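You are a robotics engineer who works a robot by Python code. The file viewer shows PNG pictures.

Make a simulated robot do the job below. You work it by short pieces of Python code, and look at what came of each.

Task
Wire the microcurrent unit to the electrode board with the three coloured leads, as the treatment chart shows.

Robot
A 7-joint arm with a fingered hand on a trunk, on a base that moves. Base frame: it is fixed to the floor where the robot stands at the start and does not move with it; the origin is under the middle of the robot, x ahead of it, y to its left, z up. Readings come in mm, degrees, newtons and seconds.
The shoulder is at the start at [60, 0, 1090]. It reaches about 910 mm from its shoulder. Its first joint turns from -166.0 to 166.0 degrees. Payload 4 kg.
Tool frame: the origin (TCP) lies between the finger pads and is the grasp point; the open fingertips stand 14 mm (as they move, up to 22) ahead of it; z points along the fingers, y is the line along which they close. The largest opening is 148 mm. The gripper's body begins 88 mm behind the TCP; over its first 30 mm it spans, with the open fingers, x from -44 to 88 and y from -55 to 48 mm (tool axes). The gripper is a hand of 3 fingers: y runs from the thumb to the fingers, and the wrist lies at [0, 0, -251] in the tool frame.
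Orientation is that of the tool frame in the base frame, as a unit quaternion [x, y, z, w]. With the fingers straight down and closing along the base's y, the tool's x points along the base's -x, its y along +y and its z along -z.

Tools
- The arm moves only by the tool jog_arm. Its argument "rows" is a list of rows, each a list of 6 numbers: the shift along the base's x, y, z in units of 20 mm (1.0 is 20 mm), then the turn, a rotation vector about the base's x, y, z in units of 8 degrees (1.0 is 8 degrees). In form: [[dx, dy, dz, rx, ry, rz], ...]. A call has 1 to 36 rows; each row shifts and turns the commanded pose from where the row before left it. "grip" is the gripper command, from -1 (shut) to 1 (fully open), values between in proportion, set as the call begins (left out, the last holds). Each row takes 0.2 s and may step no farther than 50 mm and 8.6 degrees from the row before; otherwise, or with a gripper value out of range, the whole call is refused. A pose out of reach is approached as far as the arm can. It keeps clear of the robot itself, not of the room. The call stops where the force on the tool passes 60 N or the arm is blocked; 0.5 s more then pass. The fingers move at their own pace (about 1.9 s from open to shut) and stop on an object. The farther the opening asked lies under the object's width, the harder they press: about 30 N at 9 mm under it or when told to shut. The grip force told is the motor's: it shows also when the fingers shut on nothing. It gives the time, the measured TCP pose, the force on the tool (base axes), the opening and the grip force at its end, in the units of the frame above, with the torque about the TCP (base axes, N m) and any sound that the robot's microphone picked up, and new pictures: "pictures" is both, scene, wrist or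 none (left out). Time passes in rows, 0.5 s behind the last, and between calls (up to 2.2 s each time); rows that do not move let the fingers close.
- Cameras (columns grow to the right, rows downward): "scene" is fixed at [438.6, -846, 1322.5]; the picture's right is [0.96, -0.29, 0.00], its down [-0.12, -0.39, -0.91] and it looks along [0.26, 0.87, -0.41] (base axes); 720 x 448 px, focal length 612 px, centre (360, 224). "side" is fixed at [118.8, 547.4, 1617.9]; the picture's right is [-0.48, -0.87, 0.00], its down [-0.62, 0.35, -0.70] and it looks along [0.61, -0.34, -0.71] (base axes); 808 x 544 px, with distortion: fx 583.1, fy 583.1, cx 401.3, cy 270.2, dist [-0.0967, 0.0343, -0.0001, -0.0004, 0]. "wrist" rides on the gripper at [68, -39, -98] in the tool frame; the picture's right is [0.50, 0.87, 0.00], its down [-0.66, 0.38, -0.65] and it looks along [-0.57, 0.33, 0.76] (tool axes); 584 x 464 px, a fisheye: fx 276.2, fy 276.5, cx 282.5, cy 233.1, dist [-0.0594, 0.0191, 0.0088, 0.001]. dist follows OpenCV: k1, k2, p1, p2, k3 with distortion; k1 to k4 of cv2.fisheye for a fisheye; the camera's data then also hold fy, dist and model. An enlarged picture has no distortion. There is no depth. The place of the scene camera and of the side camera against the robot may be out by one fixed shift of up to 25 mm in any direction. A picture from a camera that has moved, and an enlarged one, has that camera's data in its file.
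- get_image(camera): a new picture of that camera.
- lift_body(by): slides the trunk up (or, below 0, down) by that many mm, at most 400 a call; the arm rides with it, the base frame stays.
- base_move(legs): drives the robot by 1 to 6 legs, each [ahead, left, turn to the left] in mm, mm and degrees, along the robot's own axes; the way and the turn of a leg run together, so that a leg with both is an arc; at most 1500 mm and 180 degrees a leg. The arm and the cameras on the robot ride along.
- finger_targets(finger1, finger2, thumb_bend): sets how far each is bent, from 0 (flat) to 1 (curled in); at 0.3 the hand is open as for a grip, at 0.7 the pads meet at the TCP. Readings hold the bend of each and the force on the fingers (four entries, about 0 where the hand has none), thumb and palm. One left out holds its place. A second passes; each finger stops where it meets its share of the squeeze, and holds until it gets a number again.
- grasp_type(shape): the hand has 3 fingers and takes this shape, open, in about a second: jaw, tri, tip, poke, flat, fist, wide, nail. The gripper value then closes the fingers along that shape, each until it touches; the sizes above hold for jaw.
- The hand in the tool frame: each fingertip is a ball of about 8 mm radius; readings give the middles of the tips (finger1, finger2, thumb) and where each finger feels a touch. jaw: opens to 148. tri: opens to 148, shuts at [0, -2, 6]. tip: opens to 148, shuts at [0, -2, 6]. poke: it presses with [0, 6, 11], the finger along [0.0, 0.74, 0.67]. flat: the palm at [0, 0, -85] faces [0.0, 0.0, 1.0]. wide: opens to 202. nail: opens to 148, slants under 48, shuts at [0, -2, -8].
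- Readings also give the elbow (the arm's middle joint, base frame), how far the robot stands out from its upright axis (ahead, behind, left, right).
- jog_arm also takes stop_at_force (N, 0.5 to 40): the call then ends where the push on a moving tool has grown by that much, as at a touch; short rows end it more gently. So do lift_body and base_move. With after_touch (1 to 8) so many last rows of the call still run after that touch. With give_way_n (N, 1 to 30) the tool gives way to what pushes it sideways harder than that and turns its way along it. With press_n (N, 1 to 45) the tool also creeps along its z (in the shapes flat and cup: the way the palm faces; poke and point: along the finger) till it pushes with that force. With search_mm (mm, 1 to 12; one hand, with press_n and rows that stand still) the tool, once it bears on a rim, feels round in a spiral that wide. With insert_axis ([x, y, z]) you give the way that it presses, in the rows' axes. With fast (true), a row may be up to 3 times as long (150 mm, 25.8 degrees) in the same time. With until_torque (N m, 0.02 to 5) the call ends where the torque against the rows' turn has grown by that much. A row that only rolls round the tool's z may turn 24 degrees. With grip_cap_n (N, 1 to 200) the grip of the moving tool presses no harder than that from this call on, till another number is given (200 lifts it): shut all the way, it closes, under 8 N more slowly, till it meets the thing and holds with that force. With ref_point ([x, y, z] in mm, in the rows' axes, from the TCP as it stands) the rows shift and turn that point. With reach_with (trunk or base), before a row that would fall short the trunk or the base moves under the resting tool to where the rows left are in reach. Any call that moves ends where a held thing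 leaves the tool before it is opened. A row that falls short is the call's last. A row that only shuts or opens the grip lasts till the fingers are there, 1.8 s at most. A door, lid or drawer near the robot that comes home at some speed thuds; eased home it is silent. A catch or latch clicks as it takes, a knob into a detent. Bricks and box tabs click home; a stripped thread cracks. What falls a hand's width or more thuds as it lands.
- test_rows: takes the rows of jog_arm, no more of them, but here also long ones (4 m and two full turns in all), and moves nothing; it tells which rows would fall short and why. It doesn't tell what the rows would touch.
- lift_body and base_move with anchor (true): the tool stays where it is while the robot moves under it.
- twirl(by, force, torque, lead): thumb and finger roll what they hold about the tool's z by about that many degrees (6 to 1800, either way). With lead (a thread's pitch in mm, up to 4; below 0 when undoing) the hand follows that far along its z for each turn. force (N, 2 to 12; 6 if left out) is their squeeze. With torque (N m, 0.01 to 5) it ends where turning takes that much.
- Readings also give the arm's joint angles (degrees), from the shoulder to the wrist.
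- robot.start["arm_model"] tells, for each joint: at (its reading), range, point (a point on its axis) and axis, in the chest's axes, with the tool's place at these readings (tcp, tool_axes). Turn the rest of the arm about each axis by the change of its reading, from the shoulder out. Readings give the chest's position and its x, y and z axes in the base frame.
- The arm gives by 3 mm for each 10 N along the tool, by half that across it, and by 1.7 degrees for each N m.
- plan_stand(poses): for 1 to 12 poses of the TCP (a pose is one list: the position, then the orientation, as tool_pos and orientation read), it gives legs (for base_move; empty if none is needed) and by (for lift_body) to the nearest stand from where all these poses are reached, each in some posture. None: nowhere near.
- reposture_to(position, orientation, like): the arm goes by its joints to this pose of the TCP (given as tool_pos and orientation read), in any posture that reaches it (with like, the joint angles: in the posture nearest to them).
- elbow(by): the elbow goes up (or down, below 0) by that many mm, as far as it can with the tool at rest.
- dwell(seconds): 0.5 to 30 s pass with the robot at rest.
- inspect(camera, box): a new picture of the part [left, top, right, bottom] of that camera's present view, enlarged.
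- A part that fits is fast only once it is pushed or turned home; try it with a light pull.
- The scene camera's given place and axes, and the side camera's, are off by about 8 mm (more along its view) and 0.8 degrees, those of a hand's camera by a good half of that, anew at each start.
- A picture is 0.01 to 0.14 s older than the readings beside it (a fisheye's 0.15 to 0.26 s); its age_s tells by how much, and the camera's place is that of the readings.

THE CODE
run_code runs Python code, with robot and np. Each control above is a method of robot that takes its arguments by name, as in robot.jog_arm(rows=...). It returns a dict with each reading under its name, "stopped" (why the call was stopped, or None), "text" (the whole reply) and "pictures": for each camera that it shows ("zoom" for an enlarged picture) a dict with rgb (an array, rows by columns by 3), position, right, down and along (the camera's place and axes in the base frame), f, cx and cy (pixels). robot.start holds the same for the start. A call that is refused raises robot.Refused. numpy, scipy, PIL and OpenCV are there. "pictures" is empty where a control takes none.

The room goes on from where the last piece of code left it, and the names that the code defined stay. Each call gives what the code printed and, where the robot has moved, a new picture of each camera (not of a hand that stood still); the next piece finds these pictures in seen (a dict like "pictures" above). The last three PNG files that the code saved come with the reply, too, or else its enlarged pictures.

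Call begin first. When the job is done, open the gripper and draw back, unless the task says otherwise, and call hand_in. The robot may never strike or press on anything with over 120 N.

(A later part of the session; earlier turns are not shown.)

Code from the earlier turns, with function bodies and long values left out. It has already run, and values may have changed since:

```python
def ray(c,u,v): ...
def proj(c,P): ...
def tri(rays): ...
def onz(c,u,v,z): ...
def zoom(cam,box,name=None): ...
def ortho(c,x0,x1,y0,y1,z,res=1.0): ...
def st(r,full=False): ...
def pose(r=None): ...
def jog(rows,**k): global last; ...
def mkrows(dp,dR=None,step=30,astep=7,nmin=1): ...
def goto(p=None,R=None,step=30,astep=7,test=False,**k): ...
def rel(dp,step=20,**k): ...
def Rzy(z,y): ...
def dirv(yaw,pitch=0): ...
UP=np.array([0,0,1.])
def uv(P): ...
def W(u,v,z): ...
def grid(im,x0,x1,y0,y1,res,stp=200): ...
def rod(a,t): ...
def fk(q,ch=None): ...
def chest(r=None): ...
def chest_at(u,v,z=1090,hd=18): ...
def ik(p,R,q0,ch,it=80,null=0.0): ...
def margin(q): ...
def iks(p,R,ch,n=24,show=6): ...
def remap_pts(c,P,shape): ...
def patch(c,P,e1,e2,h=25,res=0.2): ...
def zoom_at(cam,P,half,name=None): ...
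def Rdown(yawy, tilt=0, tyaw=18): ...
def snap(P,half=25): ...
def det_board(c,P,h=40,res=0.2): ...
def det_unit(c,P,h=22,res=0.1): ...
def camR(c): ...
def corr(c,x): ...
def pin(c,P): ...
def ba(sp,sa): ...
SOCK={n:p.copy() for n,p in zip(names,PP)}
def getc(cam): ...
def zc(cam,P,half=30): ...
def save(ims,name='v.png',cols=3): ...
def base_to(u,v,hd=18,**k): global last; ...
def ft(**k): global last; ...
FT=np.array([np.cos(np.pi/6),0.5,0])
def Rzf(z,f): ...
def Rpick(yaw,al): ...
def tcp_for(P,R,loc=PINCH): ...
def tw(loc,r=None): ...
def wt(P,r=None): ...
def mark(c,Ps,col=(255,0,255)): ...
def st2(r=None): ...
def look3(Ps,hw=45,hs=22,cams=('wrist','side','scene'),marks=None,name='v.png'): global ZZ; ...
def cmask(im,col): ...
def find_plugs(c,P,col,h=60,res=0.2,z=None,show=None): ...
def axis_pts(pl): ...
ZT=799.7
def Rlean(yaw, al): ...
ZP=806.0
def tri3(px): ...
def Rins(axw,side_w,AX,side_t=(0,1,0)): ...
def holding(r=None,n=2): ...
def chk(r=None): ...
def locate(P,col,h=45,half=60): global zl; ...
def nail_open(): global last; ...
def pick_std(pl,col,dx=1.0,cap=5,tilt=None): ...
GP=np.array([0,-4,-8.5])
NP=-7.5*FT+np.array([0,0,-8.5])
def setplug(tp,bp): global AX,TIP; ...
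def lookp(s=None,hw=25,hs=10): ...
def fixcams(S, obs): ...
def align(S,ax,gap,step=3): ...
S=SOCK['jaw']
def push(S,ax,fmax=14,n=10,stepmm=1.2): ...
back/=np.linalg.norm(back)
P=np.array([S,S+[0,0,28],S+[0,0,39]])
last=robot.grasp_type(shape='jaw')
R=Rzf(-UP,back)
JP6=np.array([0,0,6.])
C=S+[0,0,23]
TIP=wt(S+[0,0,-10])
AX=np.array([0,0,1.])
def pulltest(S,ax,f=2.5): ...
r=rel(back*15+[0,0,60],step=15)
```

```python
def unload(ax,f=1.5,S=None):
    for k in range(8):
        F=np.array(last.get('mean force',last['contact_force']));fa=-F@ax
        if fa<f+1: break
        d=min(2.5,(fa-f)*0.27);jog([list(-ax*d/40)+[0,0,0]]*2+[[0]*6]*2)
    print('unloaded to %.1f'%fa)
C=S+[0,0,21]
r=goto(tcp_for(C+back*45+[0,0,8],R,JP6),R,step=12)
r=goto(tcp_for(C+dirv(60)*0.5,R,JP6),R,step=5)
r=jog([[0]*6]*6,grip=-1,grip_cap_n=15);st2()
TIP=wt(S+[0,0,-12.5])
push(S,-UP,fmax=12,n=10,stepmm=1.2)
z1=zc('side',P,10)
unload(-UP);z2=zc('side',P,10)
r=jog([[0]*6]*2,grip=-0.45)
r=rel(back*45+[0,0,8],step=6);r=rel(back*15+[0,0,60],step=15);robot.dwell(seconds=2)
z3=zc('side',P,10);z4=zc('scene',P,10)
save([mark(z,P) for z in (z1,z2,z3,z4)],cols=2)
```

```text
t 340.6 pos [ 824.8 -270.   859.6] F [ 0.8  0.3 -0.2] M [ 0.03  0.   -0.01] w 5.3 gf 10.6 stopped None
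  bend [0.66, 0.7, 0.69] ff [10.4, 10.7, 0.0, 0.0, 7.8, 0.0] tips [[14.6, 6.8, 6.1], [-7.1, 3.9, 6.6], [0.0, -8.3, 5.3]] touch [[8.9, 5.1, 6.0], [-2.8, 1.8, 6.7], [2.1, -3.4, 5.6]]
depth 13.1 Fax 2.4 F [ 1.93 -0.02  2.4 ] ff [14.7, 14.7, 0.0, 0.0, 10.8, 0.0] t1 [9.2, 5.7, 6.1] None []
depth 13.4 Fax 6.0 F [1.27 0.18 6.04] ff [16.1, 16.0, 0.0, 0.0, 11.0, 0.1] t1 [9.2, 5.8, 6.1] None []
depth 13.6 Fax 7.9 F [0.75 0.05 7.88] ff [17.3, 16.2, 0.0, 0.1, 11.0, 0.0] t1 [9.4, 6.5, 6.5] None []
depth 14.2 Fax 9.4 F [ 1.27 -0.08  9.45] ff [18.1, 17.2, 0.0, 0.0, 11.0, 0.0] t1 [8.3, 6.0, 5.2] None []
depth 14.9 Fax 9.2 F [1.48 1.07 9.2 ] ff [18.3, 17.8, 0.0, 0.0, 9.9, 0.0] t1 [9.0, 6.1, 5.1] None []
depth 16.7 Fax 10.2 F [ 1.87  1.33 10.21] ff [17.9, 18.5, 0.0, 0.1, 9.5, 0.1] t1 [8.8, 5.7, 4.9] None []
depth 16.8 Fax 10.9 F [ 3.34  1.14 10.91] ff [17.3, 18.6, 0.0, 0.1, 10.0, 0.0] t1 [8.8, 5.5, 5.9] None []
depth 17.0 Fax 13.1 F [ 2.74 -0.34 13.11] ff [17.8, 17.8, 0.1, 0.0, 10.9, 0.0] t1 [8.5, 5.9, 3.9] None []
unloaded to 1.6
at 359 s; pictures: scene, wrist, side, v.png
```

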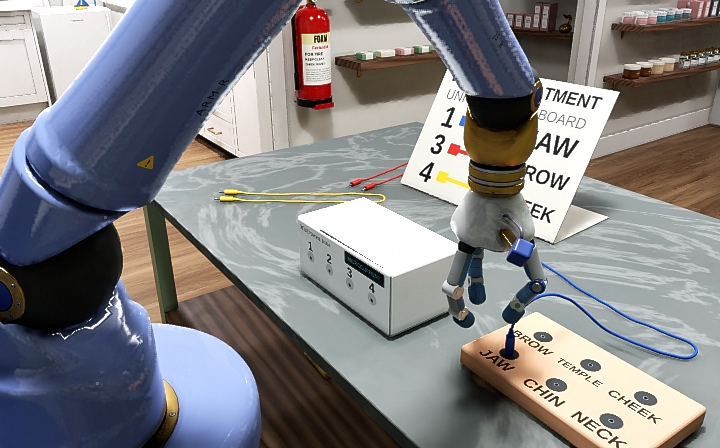

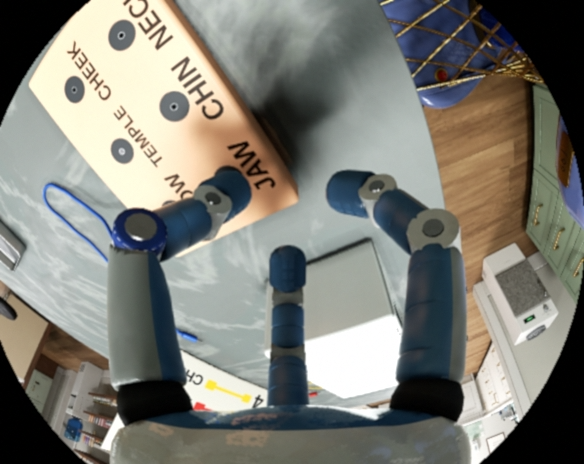

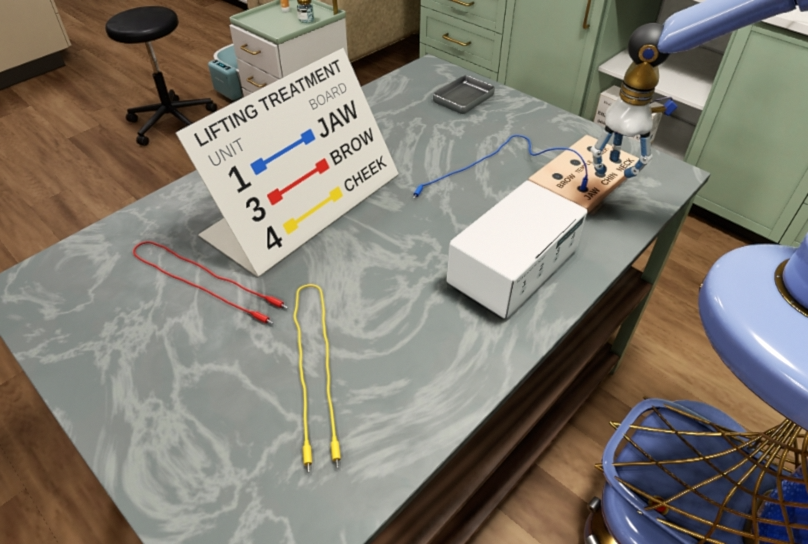

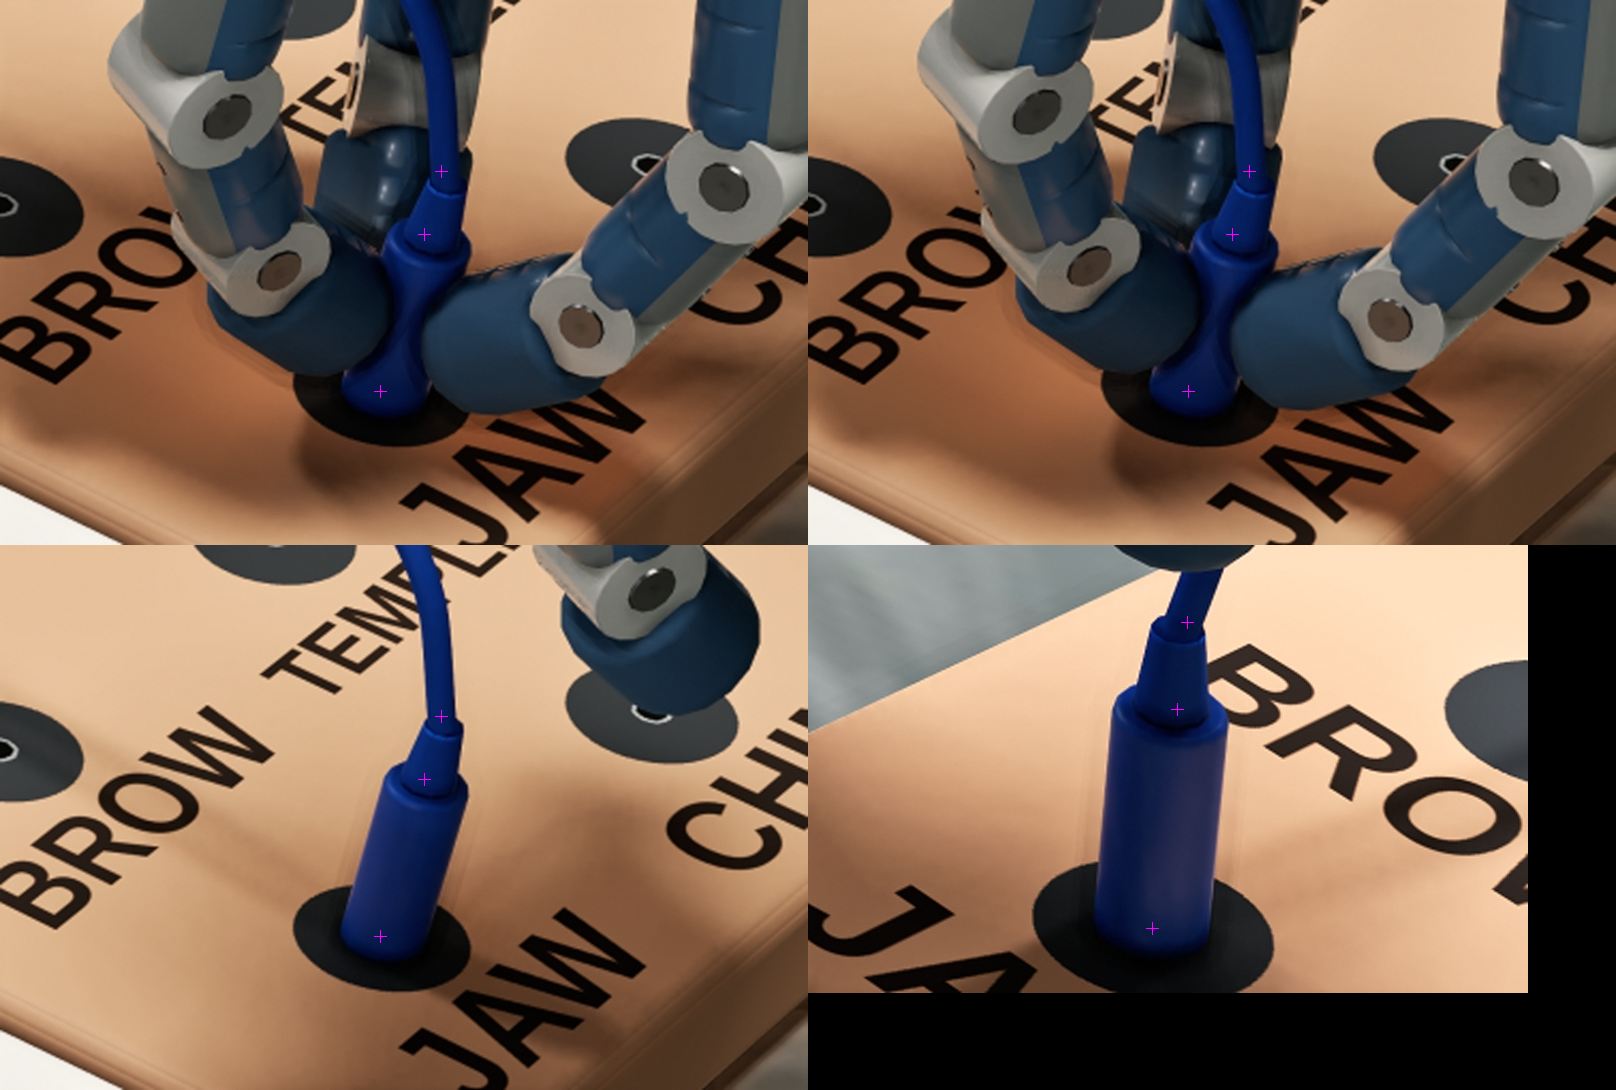

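```python
r=rel([0,0,110],step=25)
nail_open()
zs=zc('side',W(980,-290,ZP),35);q=find_plugs(zs,W(980,-290,ZP),'blue',h=70)
r=goto(W(700,-400,1030),Rdown(35),step=25);st(r,True)
base_to(238,-320)
r=goto(W(900,-290,900),Rdown(35,8),step=25);st(r,True)
pl=locate(W(980,-290,ZP),'blue',h=60)
for tl in (0,4,8):
    R=Rdown(pl['yaw']-90,tl,pl['yaw']-90);print(tl);goto(tcp_for(pl['c'],R,[1,-5.5,-6]),R,test=True)
```

```text
blue centre [1016.09   30.44  806.  ] uv [ 975.76 -285.04] yaw 129.7 L 31.2 w 12.3
t 367.7 pos [ 787.1 -163.7 1032.5] F [0.1 0.3 0.4] M [-0.02 -0.01  0.  ] w 36.0 gf 0.1 stopped None
  bend [0.65, 0.64, 0.54] ff [0.0, 0.0, 0.1, 0.0, 0.1, 0.0] tips [[22.7, 12.8, -7.6], [-22.8, 13.4, -7.9], [-0.3, -25.6, -8.1]] q [20.3, 29.2, 34.7, 88.0, -17.4, 68.2, 1.2]
base [ 236.23 -316.59 1090.4 ] [324.9, -231.3, 18.6] None
t 371.2 pos [945.2   2.3 902.1] F [-0.3  1.1  0. ] M [-0.01  0.   -0.01] w 36.0 gf 0.0 stopped None
  bend [0.65, 0.64, 0.54] ff [0.0, 0.0, 0.0, 0.0, 0.0, 0.0] tips [[22.7, 12.8, -7.6], [-22.8, 13.4, -7.9], [-0.3, -25.6, -8.1]] q [13.5, 51.3, 27.2, 72.6, -26.5, 54.3, 1.1]
blue centre [1011.61   33.2   806.  ] uv [ 972.35 -281.03] yaw 124.6 L 19.6 w 11.7
Traceback (most recent call last):
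  File "code50", line 8, in <module>
    pl=locate(W(980,-290,ZP),'blue',h=60)
  File "code32", line 11, in locate
    q=[p for p in q if 25<p['L']<36];q.sort(key=lambda p:np.linalg.norm(p['c'][:2]-np.array(P)[:2]));return q[0]
                                                                                                            ~^^^
IndexError: list index out of range
at 372 s; pictures: scene, wrist, side, 475_zoom.png, 481_zoom.png
```

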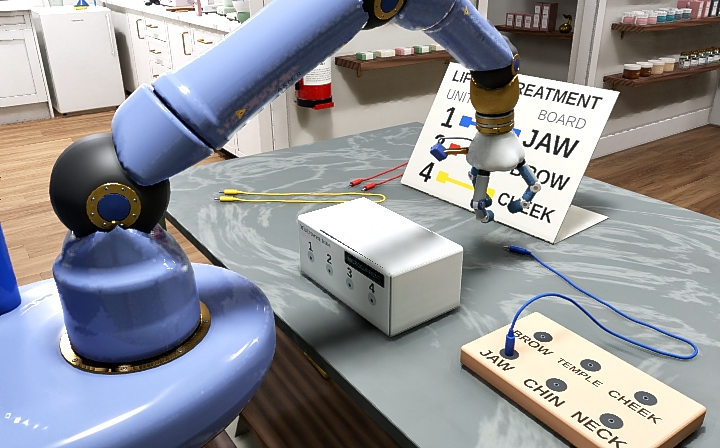

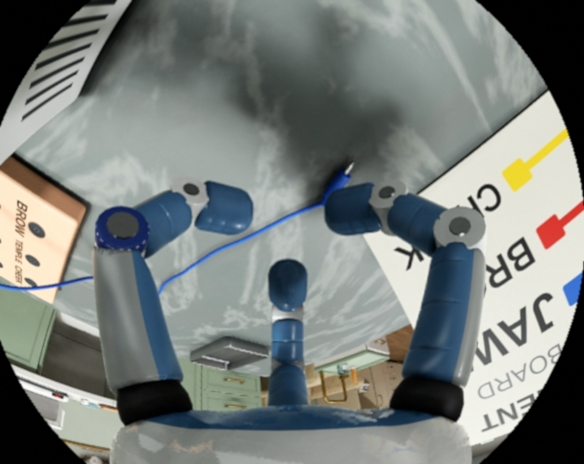

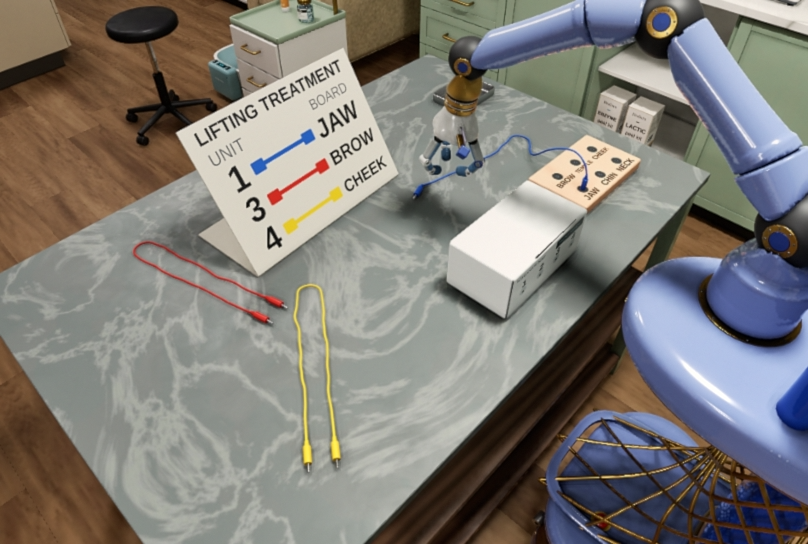

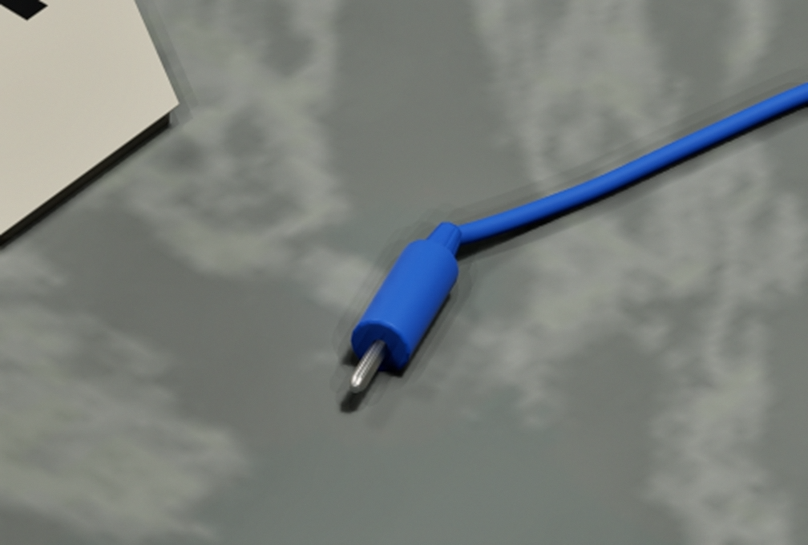

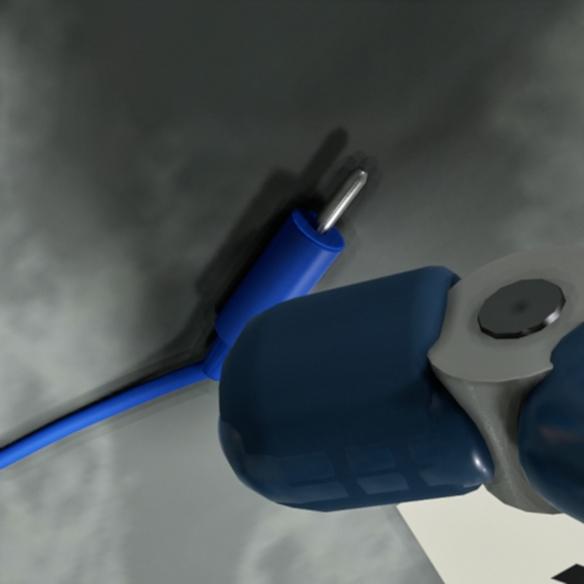

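```python
pl=q[0]
for tl in (0,3,5,8):
    R=Rdown(pl['yaw']-90,tl,pl['yaw']-90);print(tl);goto(tcp_for(pl['c'],R,[1,-5.5,-6]),R,test=True)
    qq,e=ik(tcp_for(pl['c'],R,[1,-5.5,-6]),R,last['joint angles'],chest());print(qq,e)
```

```text
0
would fall short: row 3 (row 3: the arm is stretched; short by 26.0 mm and 2.0 degrees; no clear posture reaches the last pose from here; it does with the base 100.0 mm ahead and 0.0 to the left; it does with the tool turned by [19.0, -23.0, 0.0] degrees about the base axes; with reach_with the robot looks for a place from which the rows are in reach)
fingertips at the last pose, as now bent (base frame): [[1017.0, 58.0, 807.0], [1046.0, 23.0, 807.0], [1001.0, 16.0, 807.0]]
[ -1.09  91.81  27.73   3.85 -27.78  84.27 -18.08] 0.07658388641373846
3
would fall short: row 3 (row 3: the arm is stretched; short by 12.0 mm and 1.0 degrees; no clear posture reaches the last pose from here; it does with the base 100.0 mm ahead and 0.0 to the left; it does with the tool turned by [10.0, -12.0, 0.0] degrees about the base axes; with reach_with the robot looks for a place from which the rows are in reach)
fingertips at the last pose, as now bent (base frame): [[1017.0, 59.0, 808.0], [1046.0, 23.0, 808.0], [1001.0, 16.0, 806.0]]
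[ -0.76  91.86  28.74   3.85 -27.87  81.66 -18.52] 0.039657642359675574
5
would fall short: row 3 (row 3: the arm is stretched; short by 4.0 mm and 0.0 degrees; another posture of the arm reaches the last pose; with reach_with the robot looks for a place from which the rows are in reach)
fingertips at the last pose, as now bent (base frame): [[1017.0, 58.0, 809.0], [1046.0, 23.0, 809.0], [1001.0, 16.0, 805.0]]
[  1.91  87.23  28.52  14.62 -27.56  74.86 -16.28] 0.008153192712368341
8
every row is in reach
fingertips at the last pose, as now bent (base frame): [[1017.0, 58.0, 810.0], [1046.0, 23.0, 810.0], [1001.0, 16.0, 804.0]]
[  6.12  80.12  28.46  31.36 -27.66  64.46 -12.83] 2.2021620567436554e-05
at 372 s; pictures: scene, wrist, side
```

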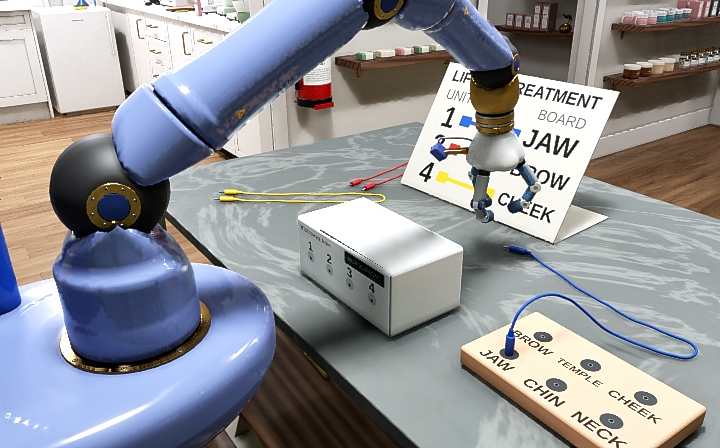

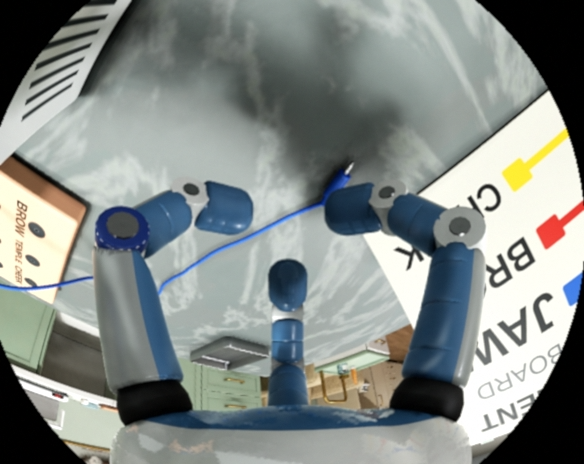

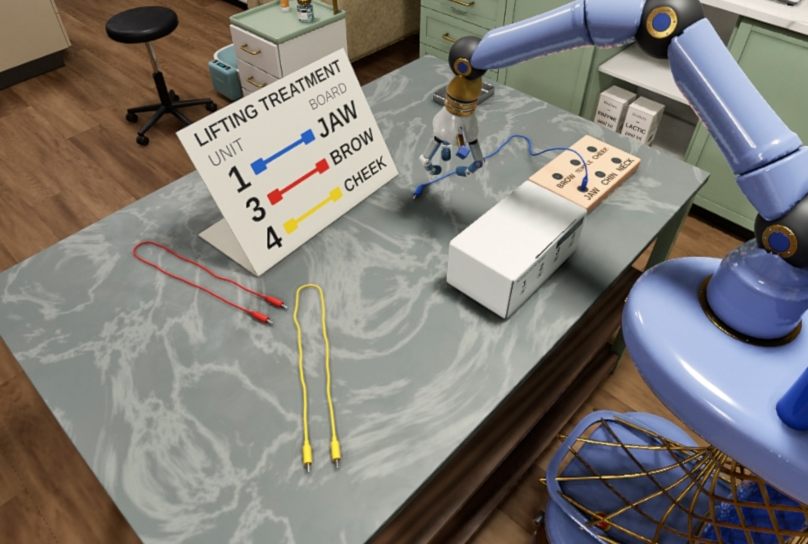

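```python
def pick_std(pl,col,dx=0.5,cap=5,tilt=0,relocate=True):
    R=Rdown(pl['yaw']-90,tilt,pl['yaw']-90)
    r=goto(tcp_for(pl['c']+[0,0,35],R,[dx,-5.5,-6]),R,step=20);assert not r['stopped'],r['stopped']
    if relocate: pl=locate(pl['c'],col,h=35)
    R=Rdown(pl['yaw']-90,tilt,pl['yaw']-90)
    r=goto(tcp_for(pl['c']+[0,0,8],R,[dx,-5.5,-6]),R,step=10);assert not r['stopped'],r['stopped']
    r=rel([0,0,-15],step=1.0,stop_at_force=2.5);st(r)
    r=jog([[0]*6]*6,grip=-1,grip_cap_n=cap,press_n=3,insert_axis=[0,0,-1])
    r=rel([0,0,12],step=4);st2();chk();return pl
pl=pick_std(pl,'blue',tilt=7.5)
r=goto(tcp_for(W(900,-330,822),Rdown(25),GP),Rdown(25),step=8,astep=3);st2();chk()
```

```text
blue centre [1015.38   29.98  806.  ] uv [ 974.95 -285.26] yaw 129.5 L 29.6 w 12.8
t 377.1 pos [1022.4   34.9  803.1] F [ 0.3 -0.1  1.4] M [ 0.    0.04 -0.05] w 37.1 gf 0.0 stopped stopped in row 8: the force on the tool changed by as much as was asked; the commanded pose now lies on the row's line, as far along as the tool got
t 381.2 pos [1021.9   35.3  812.7] F [ 0.2 -0.6  0.4] M [0.01 0.04 0.  ] w 12.9 gf 5.0 stopped None
  bend [0.74, 0.74, 0.59] ff [2.4, 2.5, 0.0, 0.0, 4.8, 0.0] tips [[8.1, 6.1, -10.3], [-7.7, 6.4, -10.6], [0.2, -16.0, -7.5]] touch [[6.3, -0.7, -4.6], [-6.6, 0.0, -4.1], [-0.5, -10.8, -6.4]]
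t 384.1 pos [961.9 -33.6 812.2] F [ 0.2 -0.3 -0.3] M [-0.02  0.01  0.01] w 12.9 gf 5.4 stopped None
  bend [0.74, 0.74, 0.59] ff [2.5, 2.6, 0.0, 0.0, 4.9, 0.0] tips [[8.1, 6.1, -10.3], [-7.7, 6.4, -10.6], [0.2, -16.0, -7.5]] touch [[7.3, 0.1, -5.1], [-6.3, 0.1, -4.0], [0.3, -10.6, -6.5]]
at 384 s; pictures: scene, wrist, side, 491_zoom.png
```

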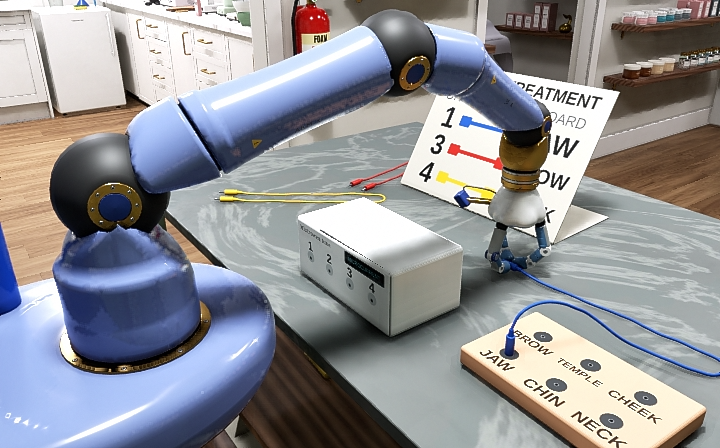

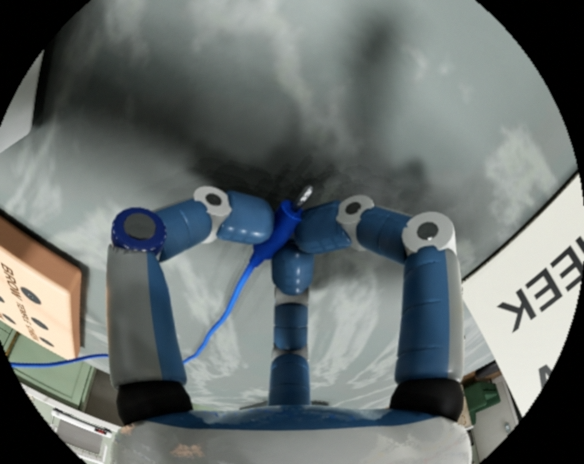

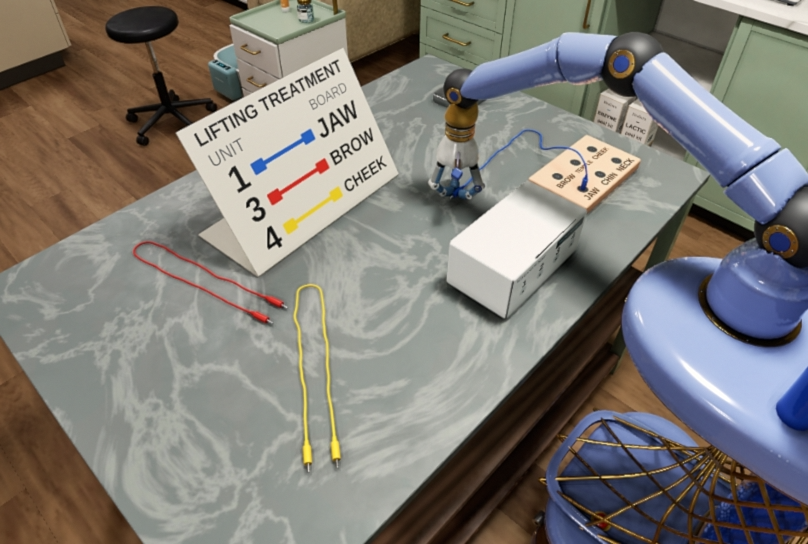

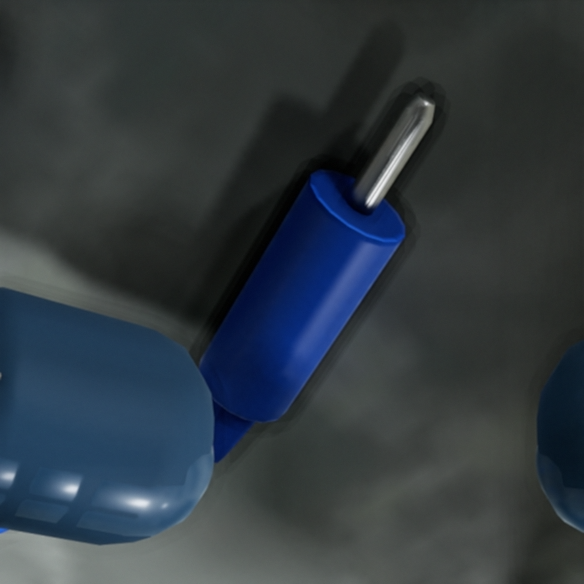

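```python
def place(P,yaw,col):
    R=Rdown(yaw-90)
    r=goto(tcp_for([P[0],P[1],ZT+20],R,GP),R,step=10,astep=4);chk()
    r=rel([0,0,-16],step=1.0,stop_at_force=2);st(r)
    r=jog([[0]*6]*3,grip=-0.5)
    r=rel([0,0,40],step=10)
    return locate(P,col,h=45)
def pick_lean(pl,al=55,back=35,side=0):
    R=Rpick(pl['yaw'],al);Pp=pl['tip']-back*dirv(pl['yaw'])+side*dirv(pl['yaw']+90);Pp[2]=ZT+8
    r=jog([[0]*6]*2,grip=-0.6,grip_cap_n=200)
    r=goto(tcp_for(Pp+[0,0,30],R,NP),R,step=15,astep=5);st(r);print(r['joint angles']);assert not r['stopped']
    r=goto(tcp_for(Pp+[0,0,11],R,NP),R,step=10)
    r=rel([0,0,-15],step=1.0,stop_at_force=2.5);print(tw(np.array(last['fingertips']))[:,2],'pinch off',uv(tw(NP)-Pp))
    r=jog([[0]*6]*3,grip=-0.72)
    r=rel([0,0,-6],step=0.7,stop_at_force=2.5);print(tw(np.array(last['fingertips']))[:,2],last['finger forces'])
    r=jog([[0]*6]*8,grip=-1,grip_cap_n=4,press_n=4,insert_axis=[0,0,-1]);st2()
    r=rel([0,0,12],step=3);st2();chk()
    for cap in [7,10,15,20]:
        r=jog([[0]*6]*5,grip=-1,grip_cap_n=cap);chk()
    st2()
pl=place(W(880,-300,ZP),108,'blue')
pick_lean(pl)
last=robot.dwell(seconds=3);st2();chk()
r=rel([0,0,55],step=8);r=jog([[0]*6]*2,grip=-1,grip_cap_n=15);st2();chk();robot.dwell(seconds=0.5)
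look3(tw(np.array([NP+26*FT+[0,0,30],NP-18*FT-[0,0,8]])),hw=30,hs=12);
```

```text
t 388.7 pos [933.6 -12.4 800.2] F [0.  0.  0.8] M [ 0.04 -0.04 -0.01] w 13.2 gf 4.6 stopped stopped in row 14: the force on the tool changed by as much as was asked; the commanded pose now lies on the row's line, as far along as the tool got
blue centre [934.43 -13.45 806.  ] uv [ 884.54 -301.54] yaw 107.6 L 30.4 w 12.5
t 395.7 pos [933.3  -9.6 833.7] F [0.6 0.3 0.8] M [ 0.01  0.03 -0.01] w 29.0 gf 0.2 stopped None
[33.7, 73.2, 45.8, 61.5, -10.6, 61.6, -36.7]
[829.06 810.24 810.57] pinch off [ 1.27 -0.18  4.99]
[825.58 809.26 810.91] [0.0, 0.5, 0.1, 0.0, 0.8, 0.0]
t 404.6 pos [934.7  -8.3 807.9] F [0.5 0.3 3. ] M [ 0.02  0.01 -0.03] w 10.3 gf 4.1 stopped None
  bend [0.74, 0.72, 0.6] ff [4.1, 4.5, 0.0, 0.0, 4.3, 0.1] tips [[7.9, 3.7, -9.4], [-10.8, 7.1, -8.0], [-0.1, -14.9, -7.9]] touch [[2.5, 0.8, -3.8], [-8.6, 1.3, -0.8], [-5.7, -8.1, -2.1]]
t 405.8 pos [933.6  -8.9 817.2] F [ 0.4 -0.2  0.5] M [ 0.01 -0.02  0.02] w 9.5 gf 3.2 stopped None
  bend [0.74, 0.72, 0.6] ff [0.6, 3.7, 0.0, 0.0, 3.2, 0.2] tips [[7.9, 5.1, -9.5], [-10.8, 7.1, -8.0], [-0.1, -14.9, -7.9]] touch [[4.6, -0.2, -1.9], [-8.6, 1.9, -2.3], [-4.0, -9.0, -4.2]]
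t 410.2 pos [933.6  -8.7 817.6] F [-0.6 -1.1  0.2] M [0.01 0.04 0.  ] w 8.2 gf 14.3 stopped None
  bend [0.76, 0.73, 0.6] ff [6.6, 14.8, 0.1, 0.0, 14.2, 0.1] tips [[6.3, 4.0, -10.3], [-10.4, 6.7, -7.6], [-0.7, -13.1, -9.2]] touch [[1.4, -0.8, -2.2], [-8.1, 0.0, -1.8], [-3.9, -9.4, -3.9]]
t 413.2 pos [933.6  -8.7 817.6] F [-0.6  0.8  0.3] M [-0.01 -0.03 -0.04] w 8.1 gf 13.9 stopped None
  bend [0.75, 0.73, 0.6] ff [7.4, 15.8, 0.1, 0.0, 14.7, 0.0] tips [[6.3, 4.0, -10.3], [-10.4, 6.7, -7.6], [-0.7, -13.1, -9.2]] touch [[1.6, -1.1, -3.1], [-8.5, 0.1, -2.3], [-3.3, -8.6, -4.1]]
t 415.9 pos [934.8  -9.2 873.2] F [-0.3  0.8  0.5] M [-0.03  0.03 -0.02] w 8.1 gf 10.7 stopped None
  bend [0.75, 0.73, 0.6] ff [4.8, 13.4, 0.0, 0.1, 13.0, 0.0] tips [[5.4, 3.6, -9.2], [-10.4, 6.7, -7.6], [-0.7, -13.1, -9.2]] touch [[2.4, -1.1, -2.5], [-7.9, 0.8, -1.9], [-4.3, -9.5, -4.1]]
at 416 s; pictures: scene, wrist, side, v.png
```

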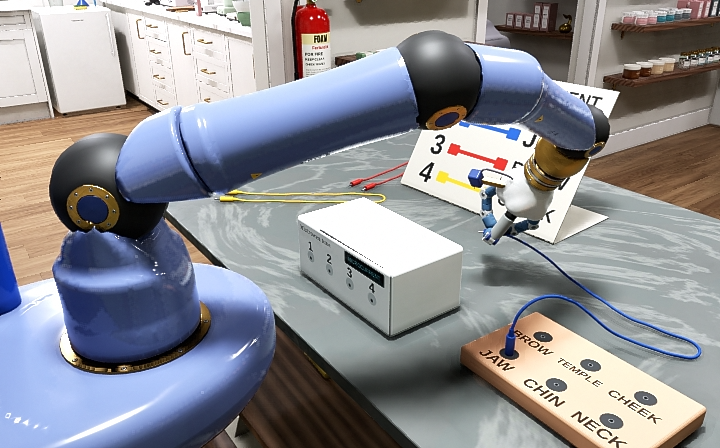

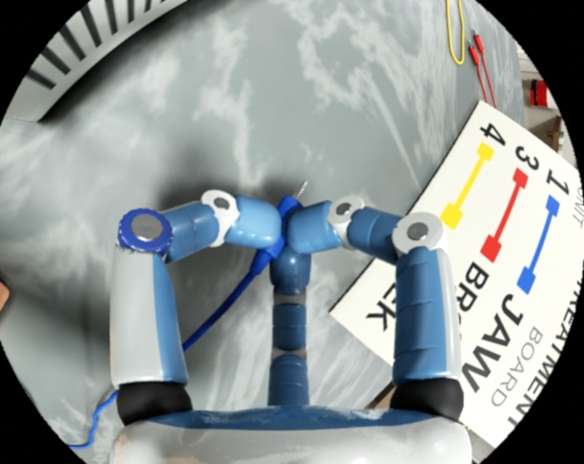

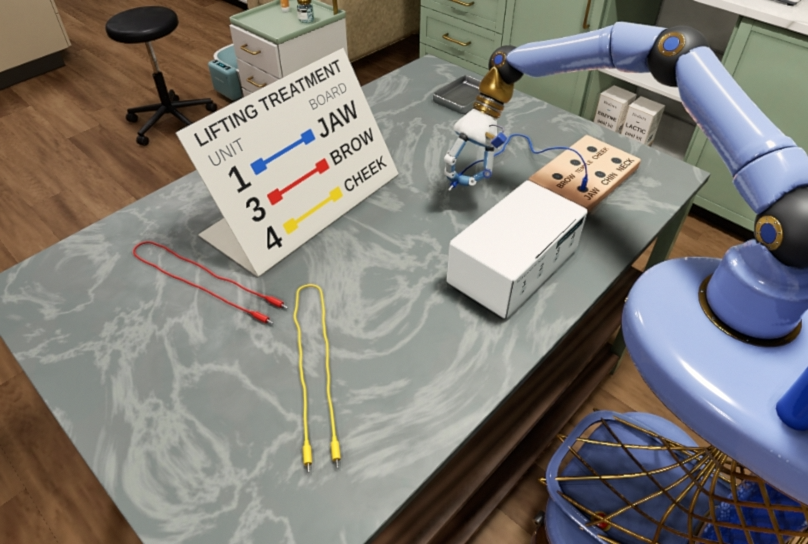

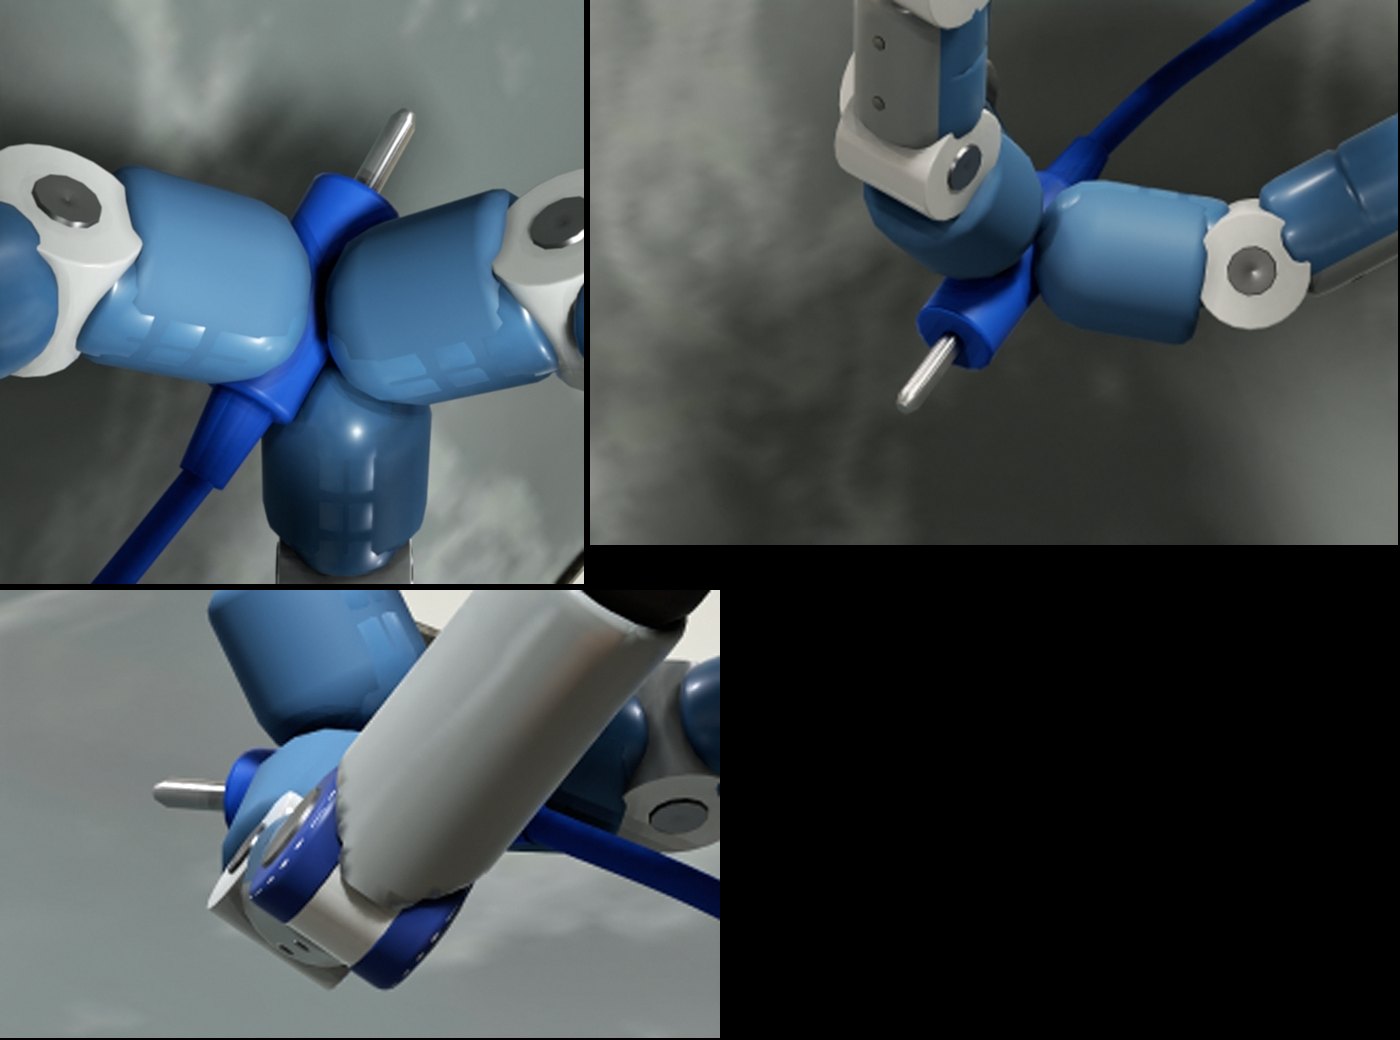

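```python
setplug([(410,110),(904,410),(154,794)],[(201,476),(1094,144),None])
UA=dirv(18.9)
R=Rins(UA,UP,AX,FT)
for b in [(80,-400),(80,-500),(80,80)]:
    print(b);iks(tcp_for(SOCK['s1'],R,TIP),R,chest_at(*b),n=5,show=2)
    R2=Rpick(18.9,14);iks(tcp_for(SOCK['s1']-20*UA,R2,JP6),R2,chest_at(*b),n=5,show=2)
r=rel([0,0,130],step=15);chk()
r=goto(W(830,-420,1030),step=15);chk()
base_to(150,-350);chk()
r=goto(W(570,-430,1060),step=15);st2();chk();robot.dwell(seconds=1)
```

```text
err [0.89 0.28 0.72] [0.03 0.03] len 53.03230436071883
TIP [15.59  2.78 22.07] AX [63.62 17.19 75.21] alpha 41.22738486412822 side -9.745485942451317 world axis [-44.78  85.79 -25.19]
  along -29.9 s 0.8 n 13.6
  along -38.2 s 9.9 n 3.4
  along -36.6 s -11.8 n 3.3
(80, -400)
   [-81.  53. -39. 119.  89. -20.  34.] margin 28.0 elbow uv [ 205. -120. 1270.]
   [-97.  68. -59. 119.  50.   2.  84.] margin 28.0 elbow uv [ 134.  -79. 1197.]
   [-57.  59.  -8. 127.  50. -74.  69.] margin 20.0 elbow uv [ 310. -145. 1233.]
(80, -500)
   [-57.  51.  -0. 101.  97. -49.  13.] margin 46.0 elbow uv [ 295. -262. 1274.]
   [-102.   81.  -68.  101.   41.   23.  104.] margin 37.0 elbow uv [ 102. -166. 1131.]
   [-85.  67. -29. 111.  71. -49.  64.] margin 36.0 elbow uv [ 187. -182. 1195.]
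   [-62.  61.  -4. 111.  62. -69.  54.] margin 36.0 elbow uv [ 286. -226. 1224.]
(80, 80)
   [ -8.  56. -48. 133. 148.  63. -87.] margin 14.0 elbow uv [ 432.   95. 1260.]
   [  9.  45. -29. 133. -30. -54.  75.] margin 14.0 elbow uv [ 394.   21. 1306.]
   [  60.   59.   10.  126.  127.   72. -129.] margin 21.0 elbow uv [ 301. -182. 1232.]
   [ 57.  59.   7. 126. -52. -74.  52.] margin 21.0 elbow uv [ 309. -176. 1233.]
base [ 150.6  -351.02 1091.9 ] [251.7, -287.6, 18.6] None
t 425.5 pos [ 675.8 -234.6 1061.2] F [ 0.3 -0.6  0. ] M [0.01 0.03 0.  ] w 8.2 gf 10.5 stopped None
  bend [0.74, 0.73, 0.6] ff [2.7, 12.6, 0.0, 0.0, 12.0, 0.0] tips [[7.3, 3.9, -8.8], [-10.4, 6.7, -7.6], [-0.7, -13.1, -9.2]] touch [[4.1, -0.7, -1.6], [-7.9, 0.9, -1.6], [-3.8, -8.7, -6.1]]
at 427 s; pictures: scene, wrist, side
```

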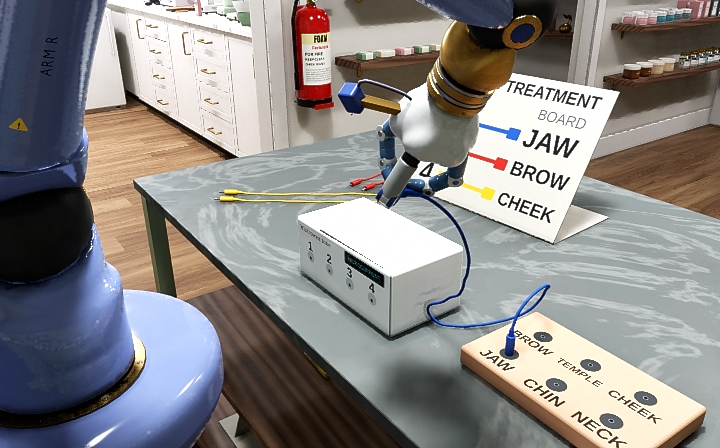

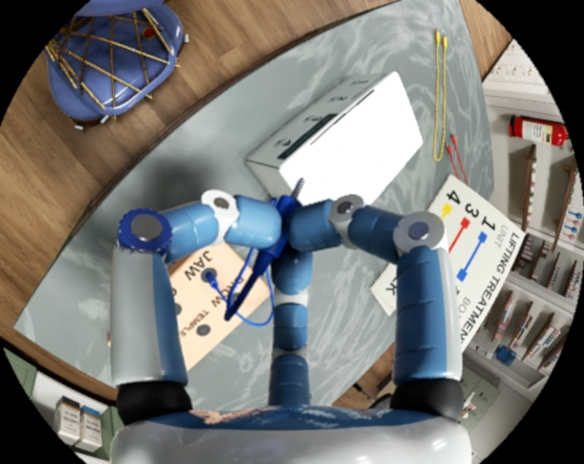

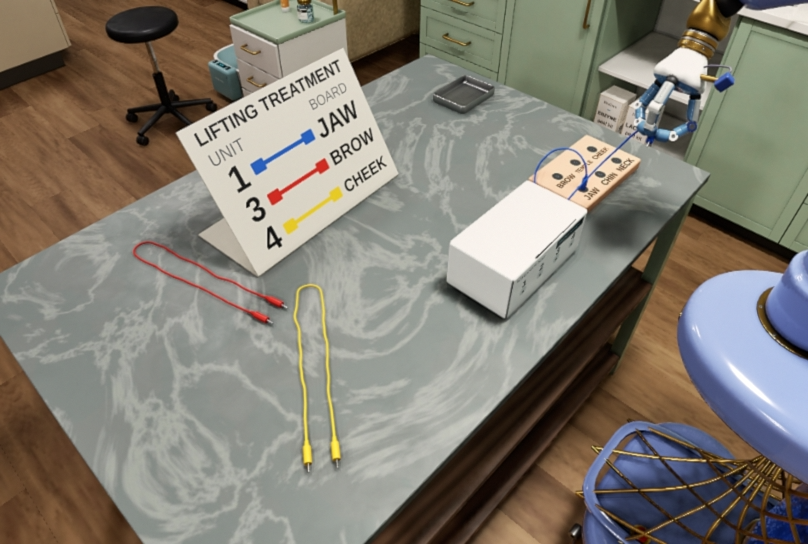

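```python
r=goto(W(560,-330,1020),step=15);chk()
base_to(90,-440,anchor=True);chk()
r=goto(W(540,-200,960),step=15);st2();chk()
R=Rins(UA,UP,AX,FT);S=SOCK['s1']
goto(tcp_for(S-45*UA+[0,0,40],R,TIP),R,test=True)
r=goto(tcp_for(S-45*UA+[0,0,40],R,TIP),R,step=10,astep=4);st2();chk();print(last['joint angles'])
r=goto(tcp_for(S-14*UA,R,TIP),R,step=8);st2();chk()
robot.dwell(seconds=0.5);lookp(S)
```

```text
base [  87.84 -439.66 1090.4 ] [219.1, -390.7, 18.6] None
t 433.9 pos [577.8 -21.6 959.1] F [ 0.  -0.4 -0.5] M [-0.03 -0.02  0.01] w 8.1 gf 10.7 stopped None
  bend [0.75, 0.73, 0.6] ff [1.4, 11.6, 0.1, 0.0, 11.6, 0.0] tips [[7.3, 3.9, -8.8], [-8.7, 7.5, -7.6], [-0.7, -13.1, -9.2]] touch [[4.1, -1.0, -2.3], [-8.5, 1.2, -1.9], [-3.5, -9.3, -4.7]]
every row is in reach
fingertips at the last pose, as now bent (base frame): [[561.0, 15.0, 903.0], [556.0, 2.0, 895.0], [551.0, 23.0, 891.0]]
t 439.5 pos [560.9  14.8 892.8] F [-0.2 -0.4 -0.1] M [-0.03  0.    0.01] w 8.1 gf 10.8 stopped None
  bend [0.75, 0.73, 0.6] ff [1.4, 11.5, 0.0, 0.0, 11.3, 0.0] tips [[6.8, 2.7, -8.7], [-8.7, 7.5, -7.6], [-0.7, -13.1, -9.2]] touch [[2.9, -1.2, -2.3], [-6.8, 1.1, -1.4], [-2.9, -9.0, -5.3]]
[-24.3, 46.4, 40.4, 120.7, 79.6, -74.0, 19.7]
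t 441.3 pos [595.2  26.2 849.2] F [ 0.1  1.4 -0.3] M [-0.02  0.    0.02] w 8.3 gf 10.5 stopped None
  bend [0.75, 0.73, 0.6] ff [1.2, 11.6, 0.0, 0.0, 11.4, 0.1] tips [[6.8, 2.7, -8.7], [-8.7, 7.5, -7.6], [-0.7, -13.1, -9.2]] touch [[2.6, -1.2, -2.3], [-7.1, 0.9, -1.7], [-2.5, -8.7, -5.5]]
at 442 s; pictures: scene, wrist, side, v.png
```

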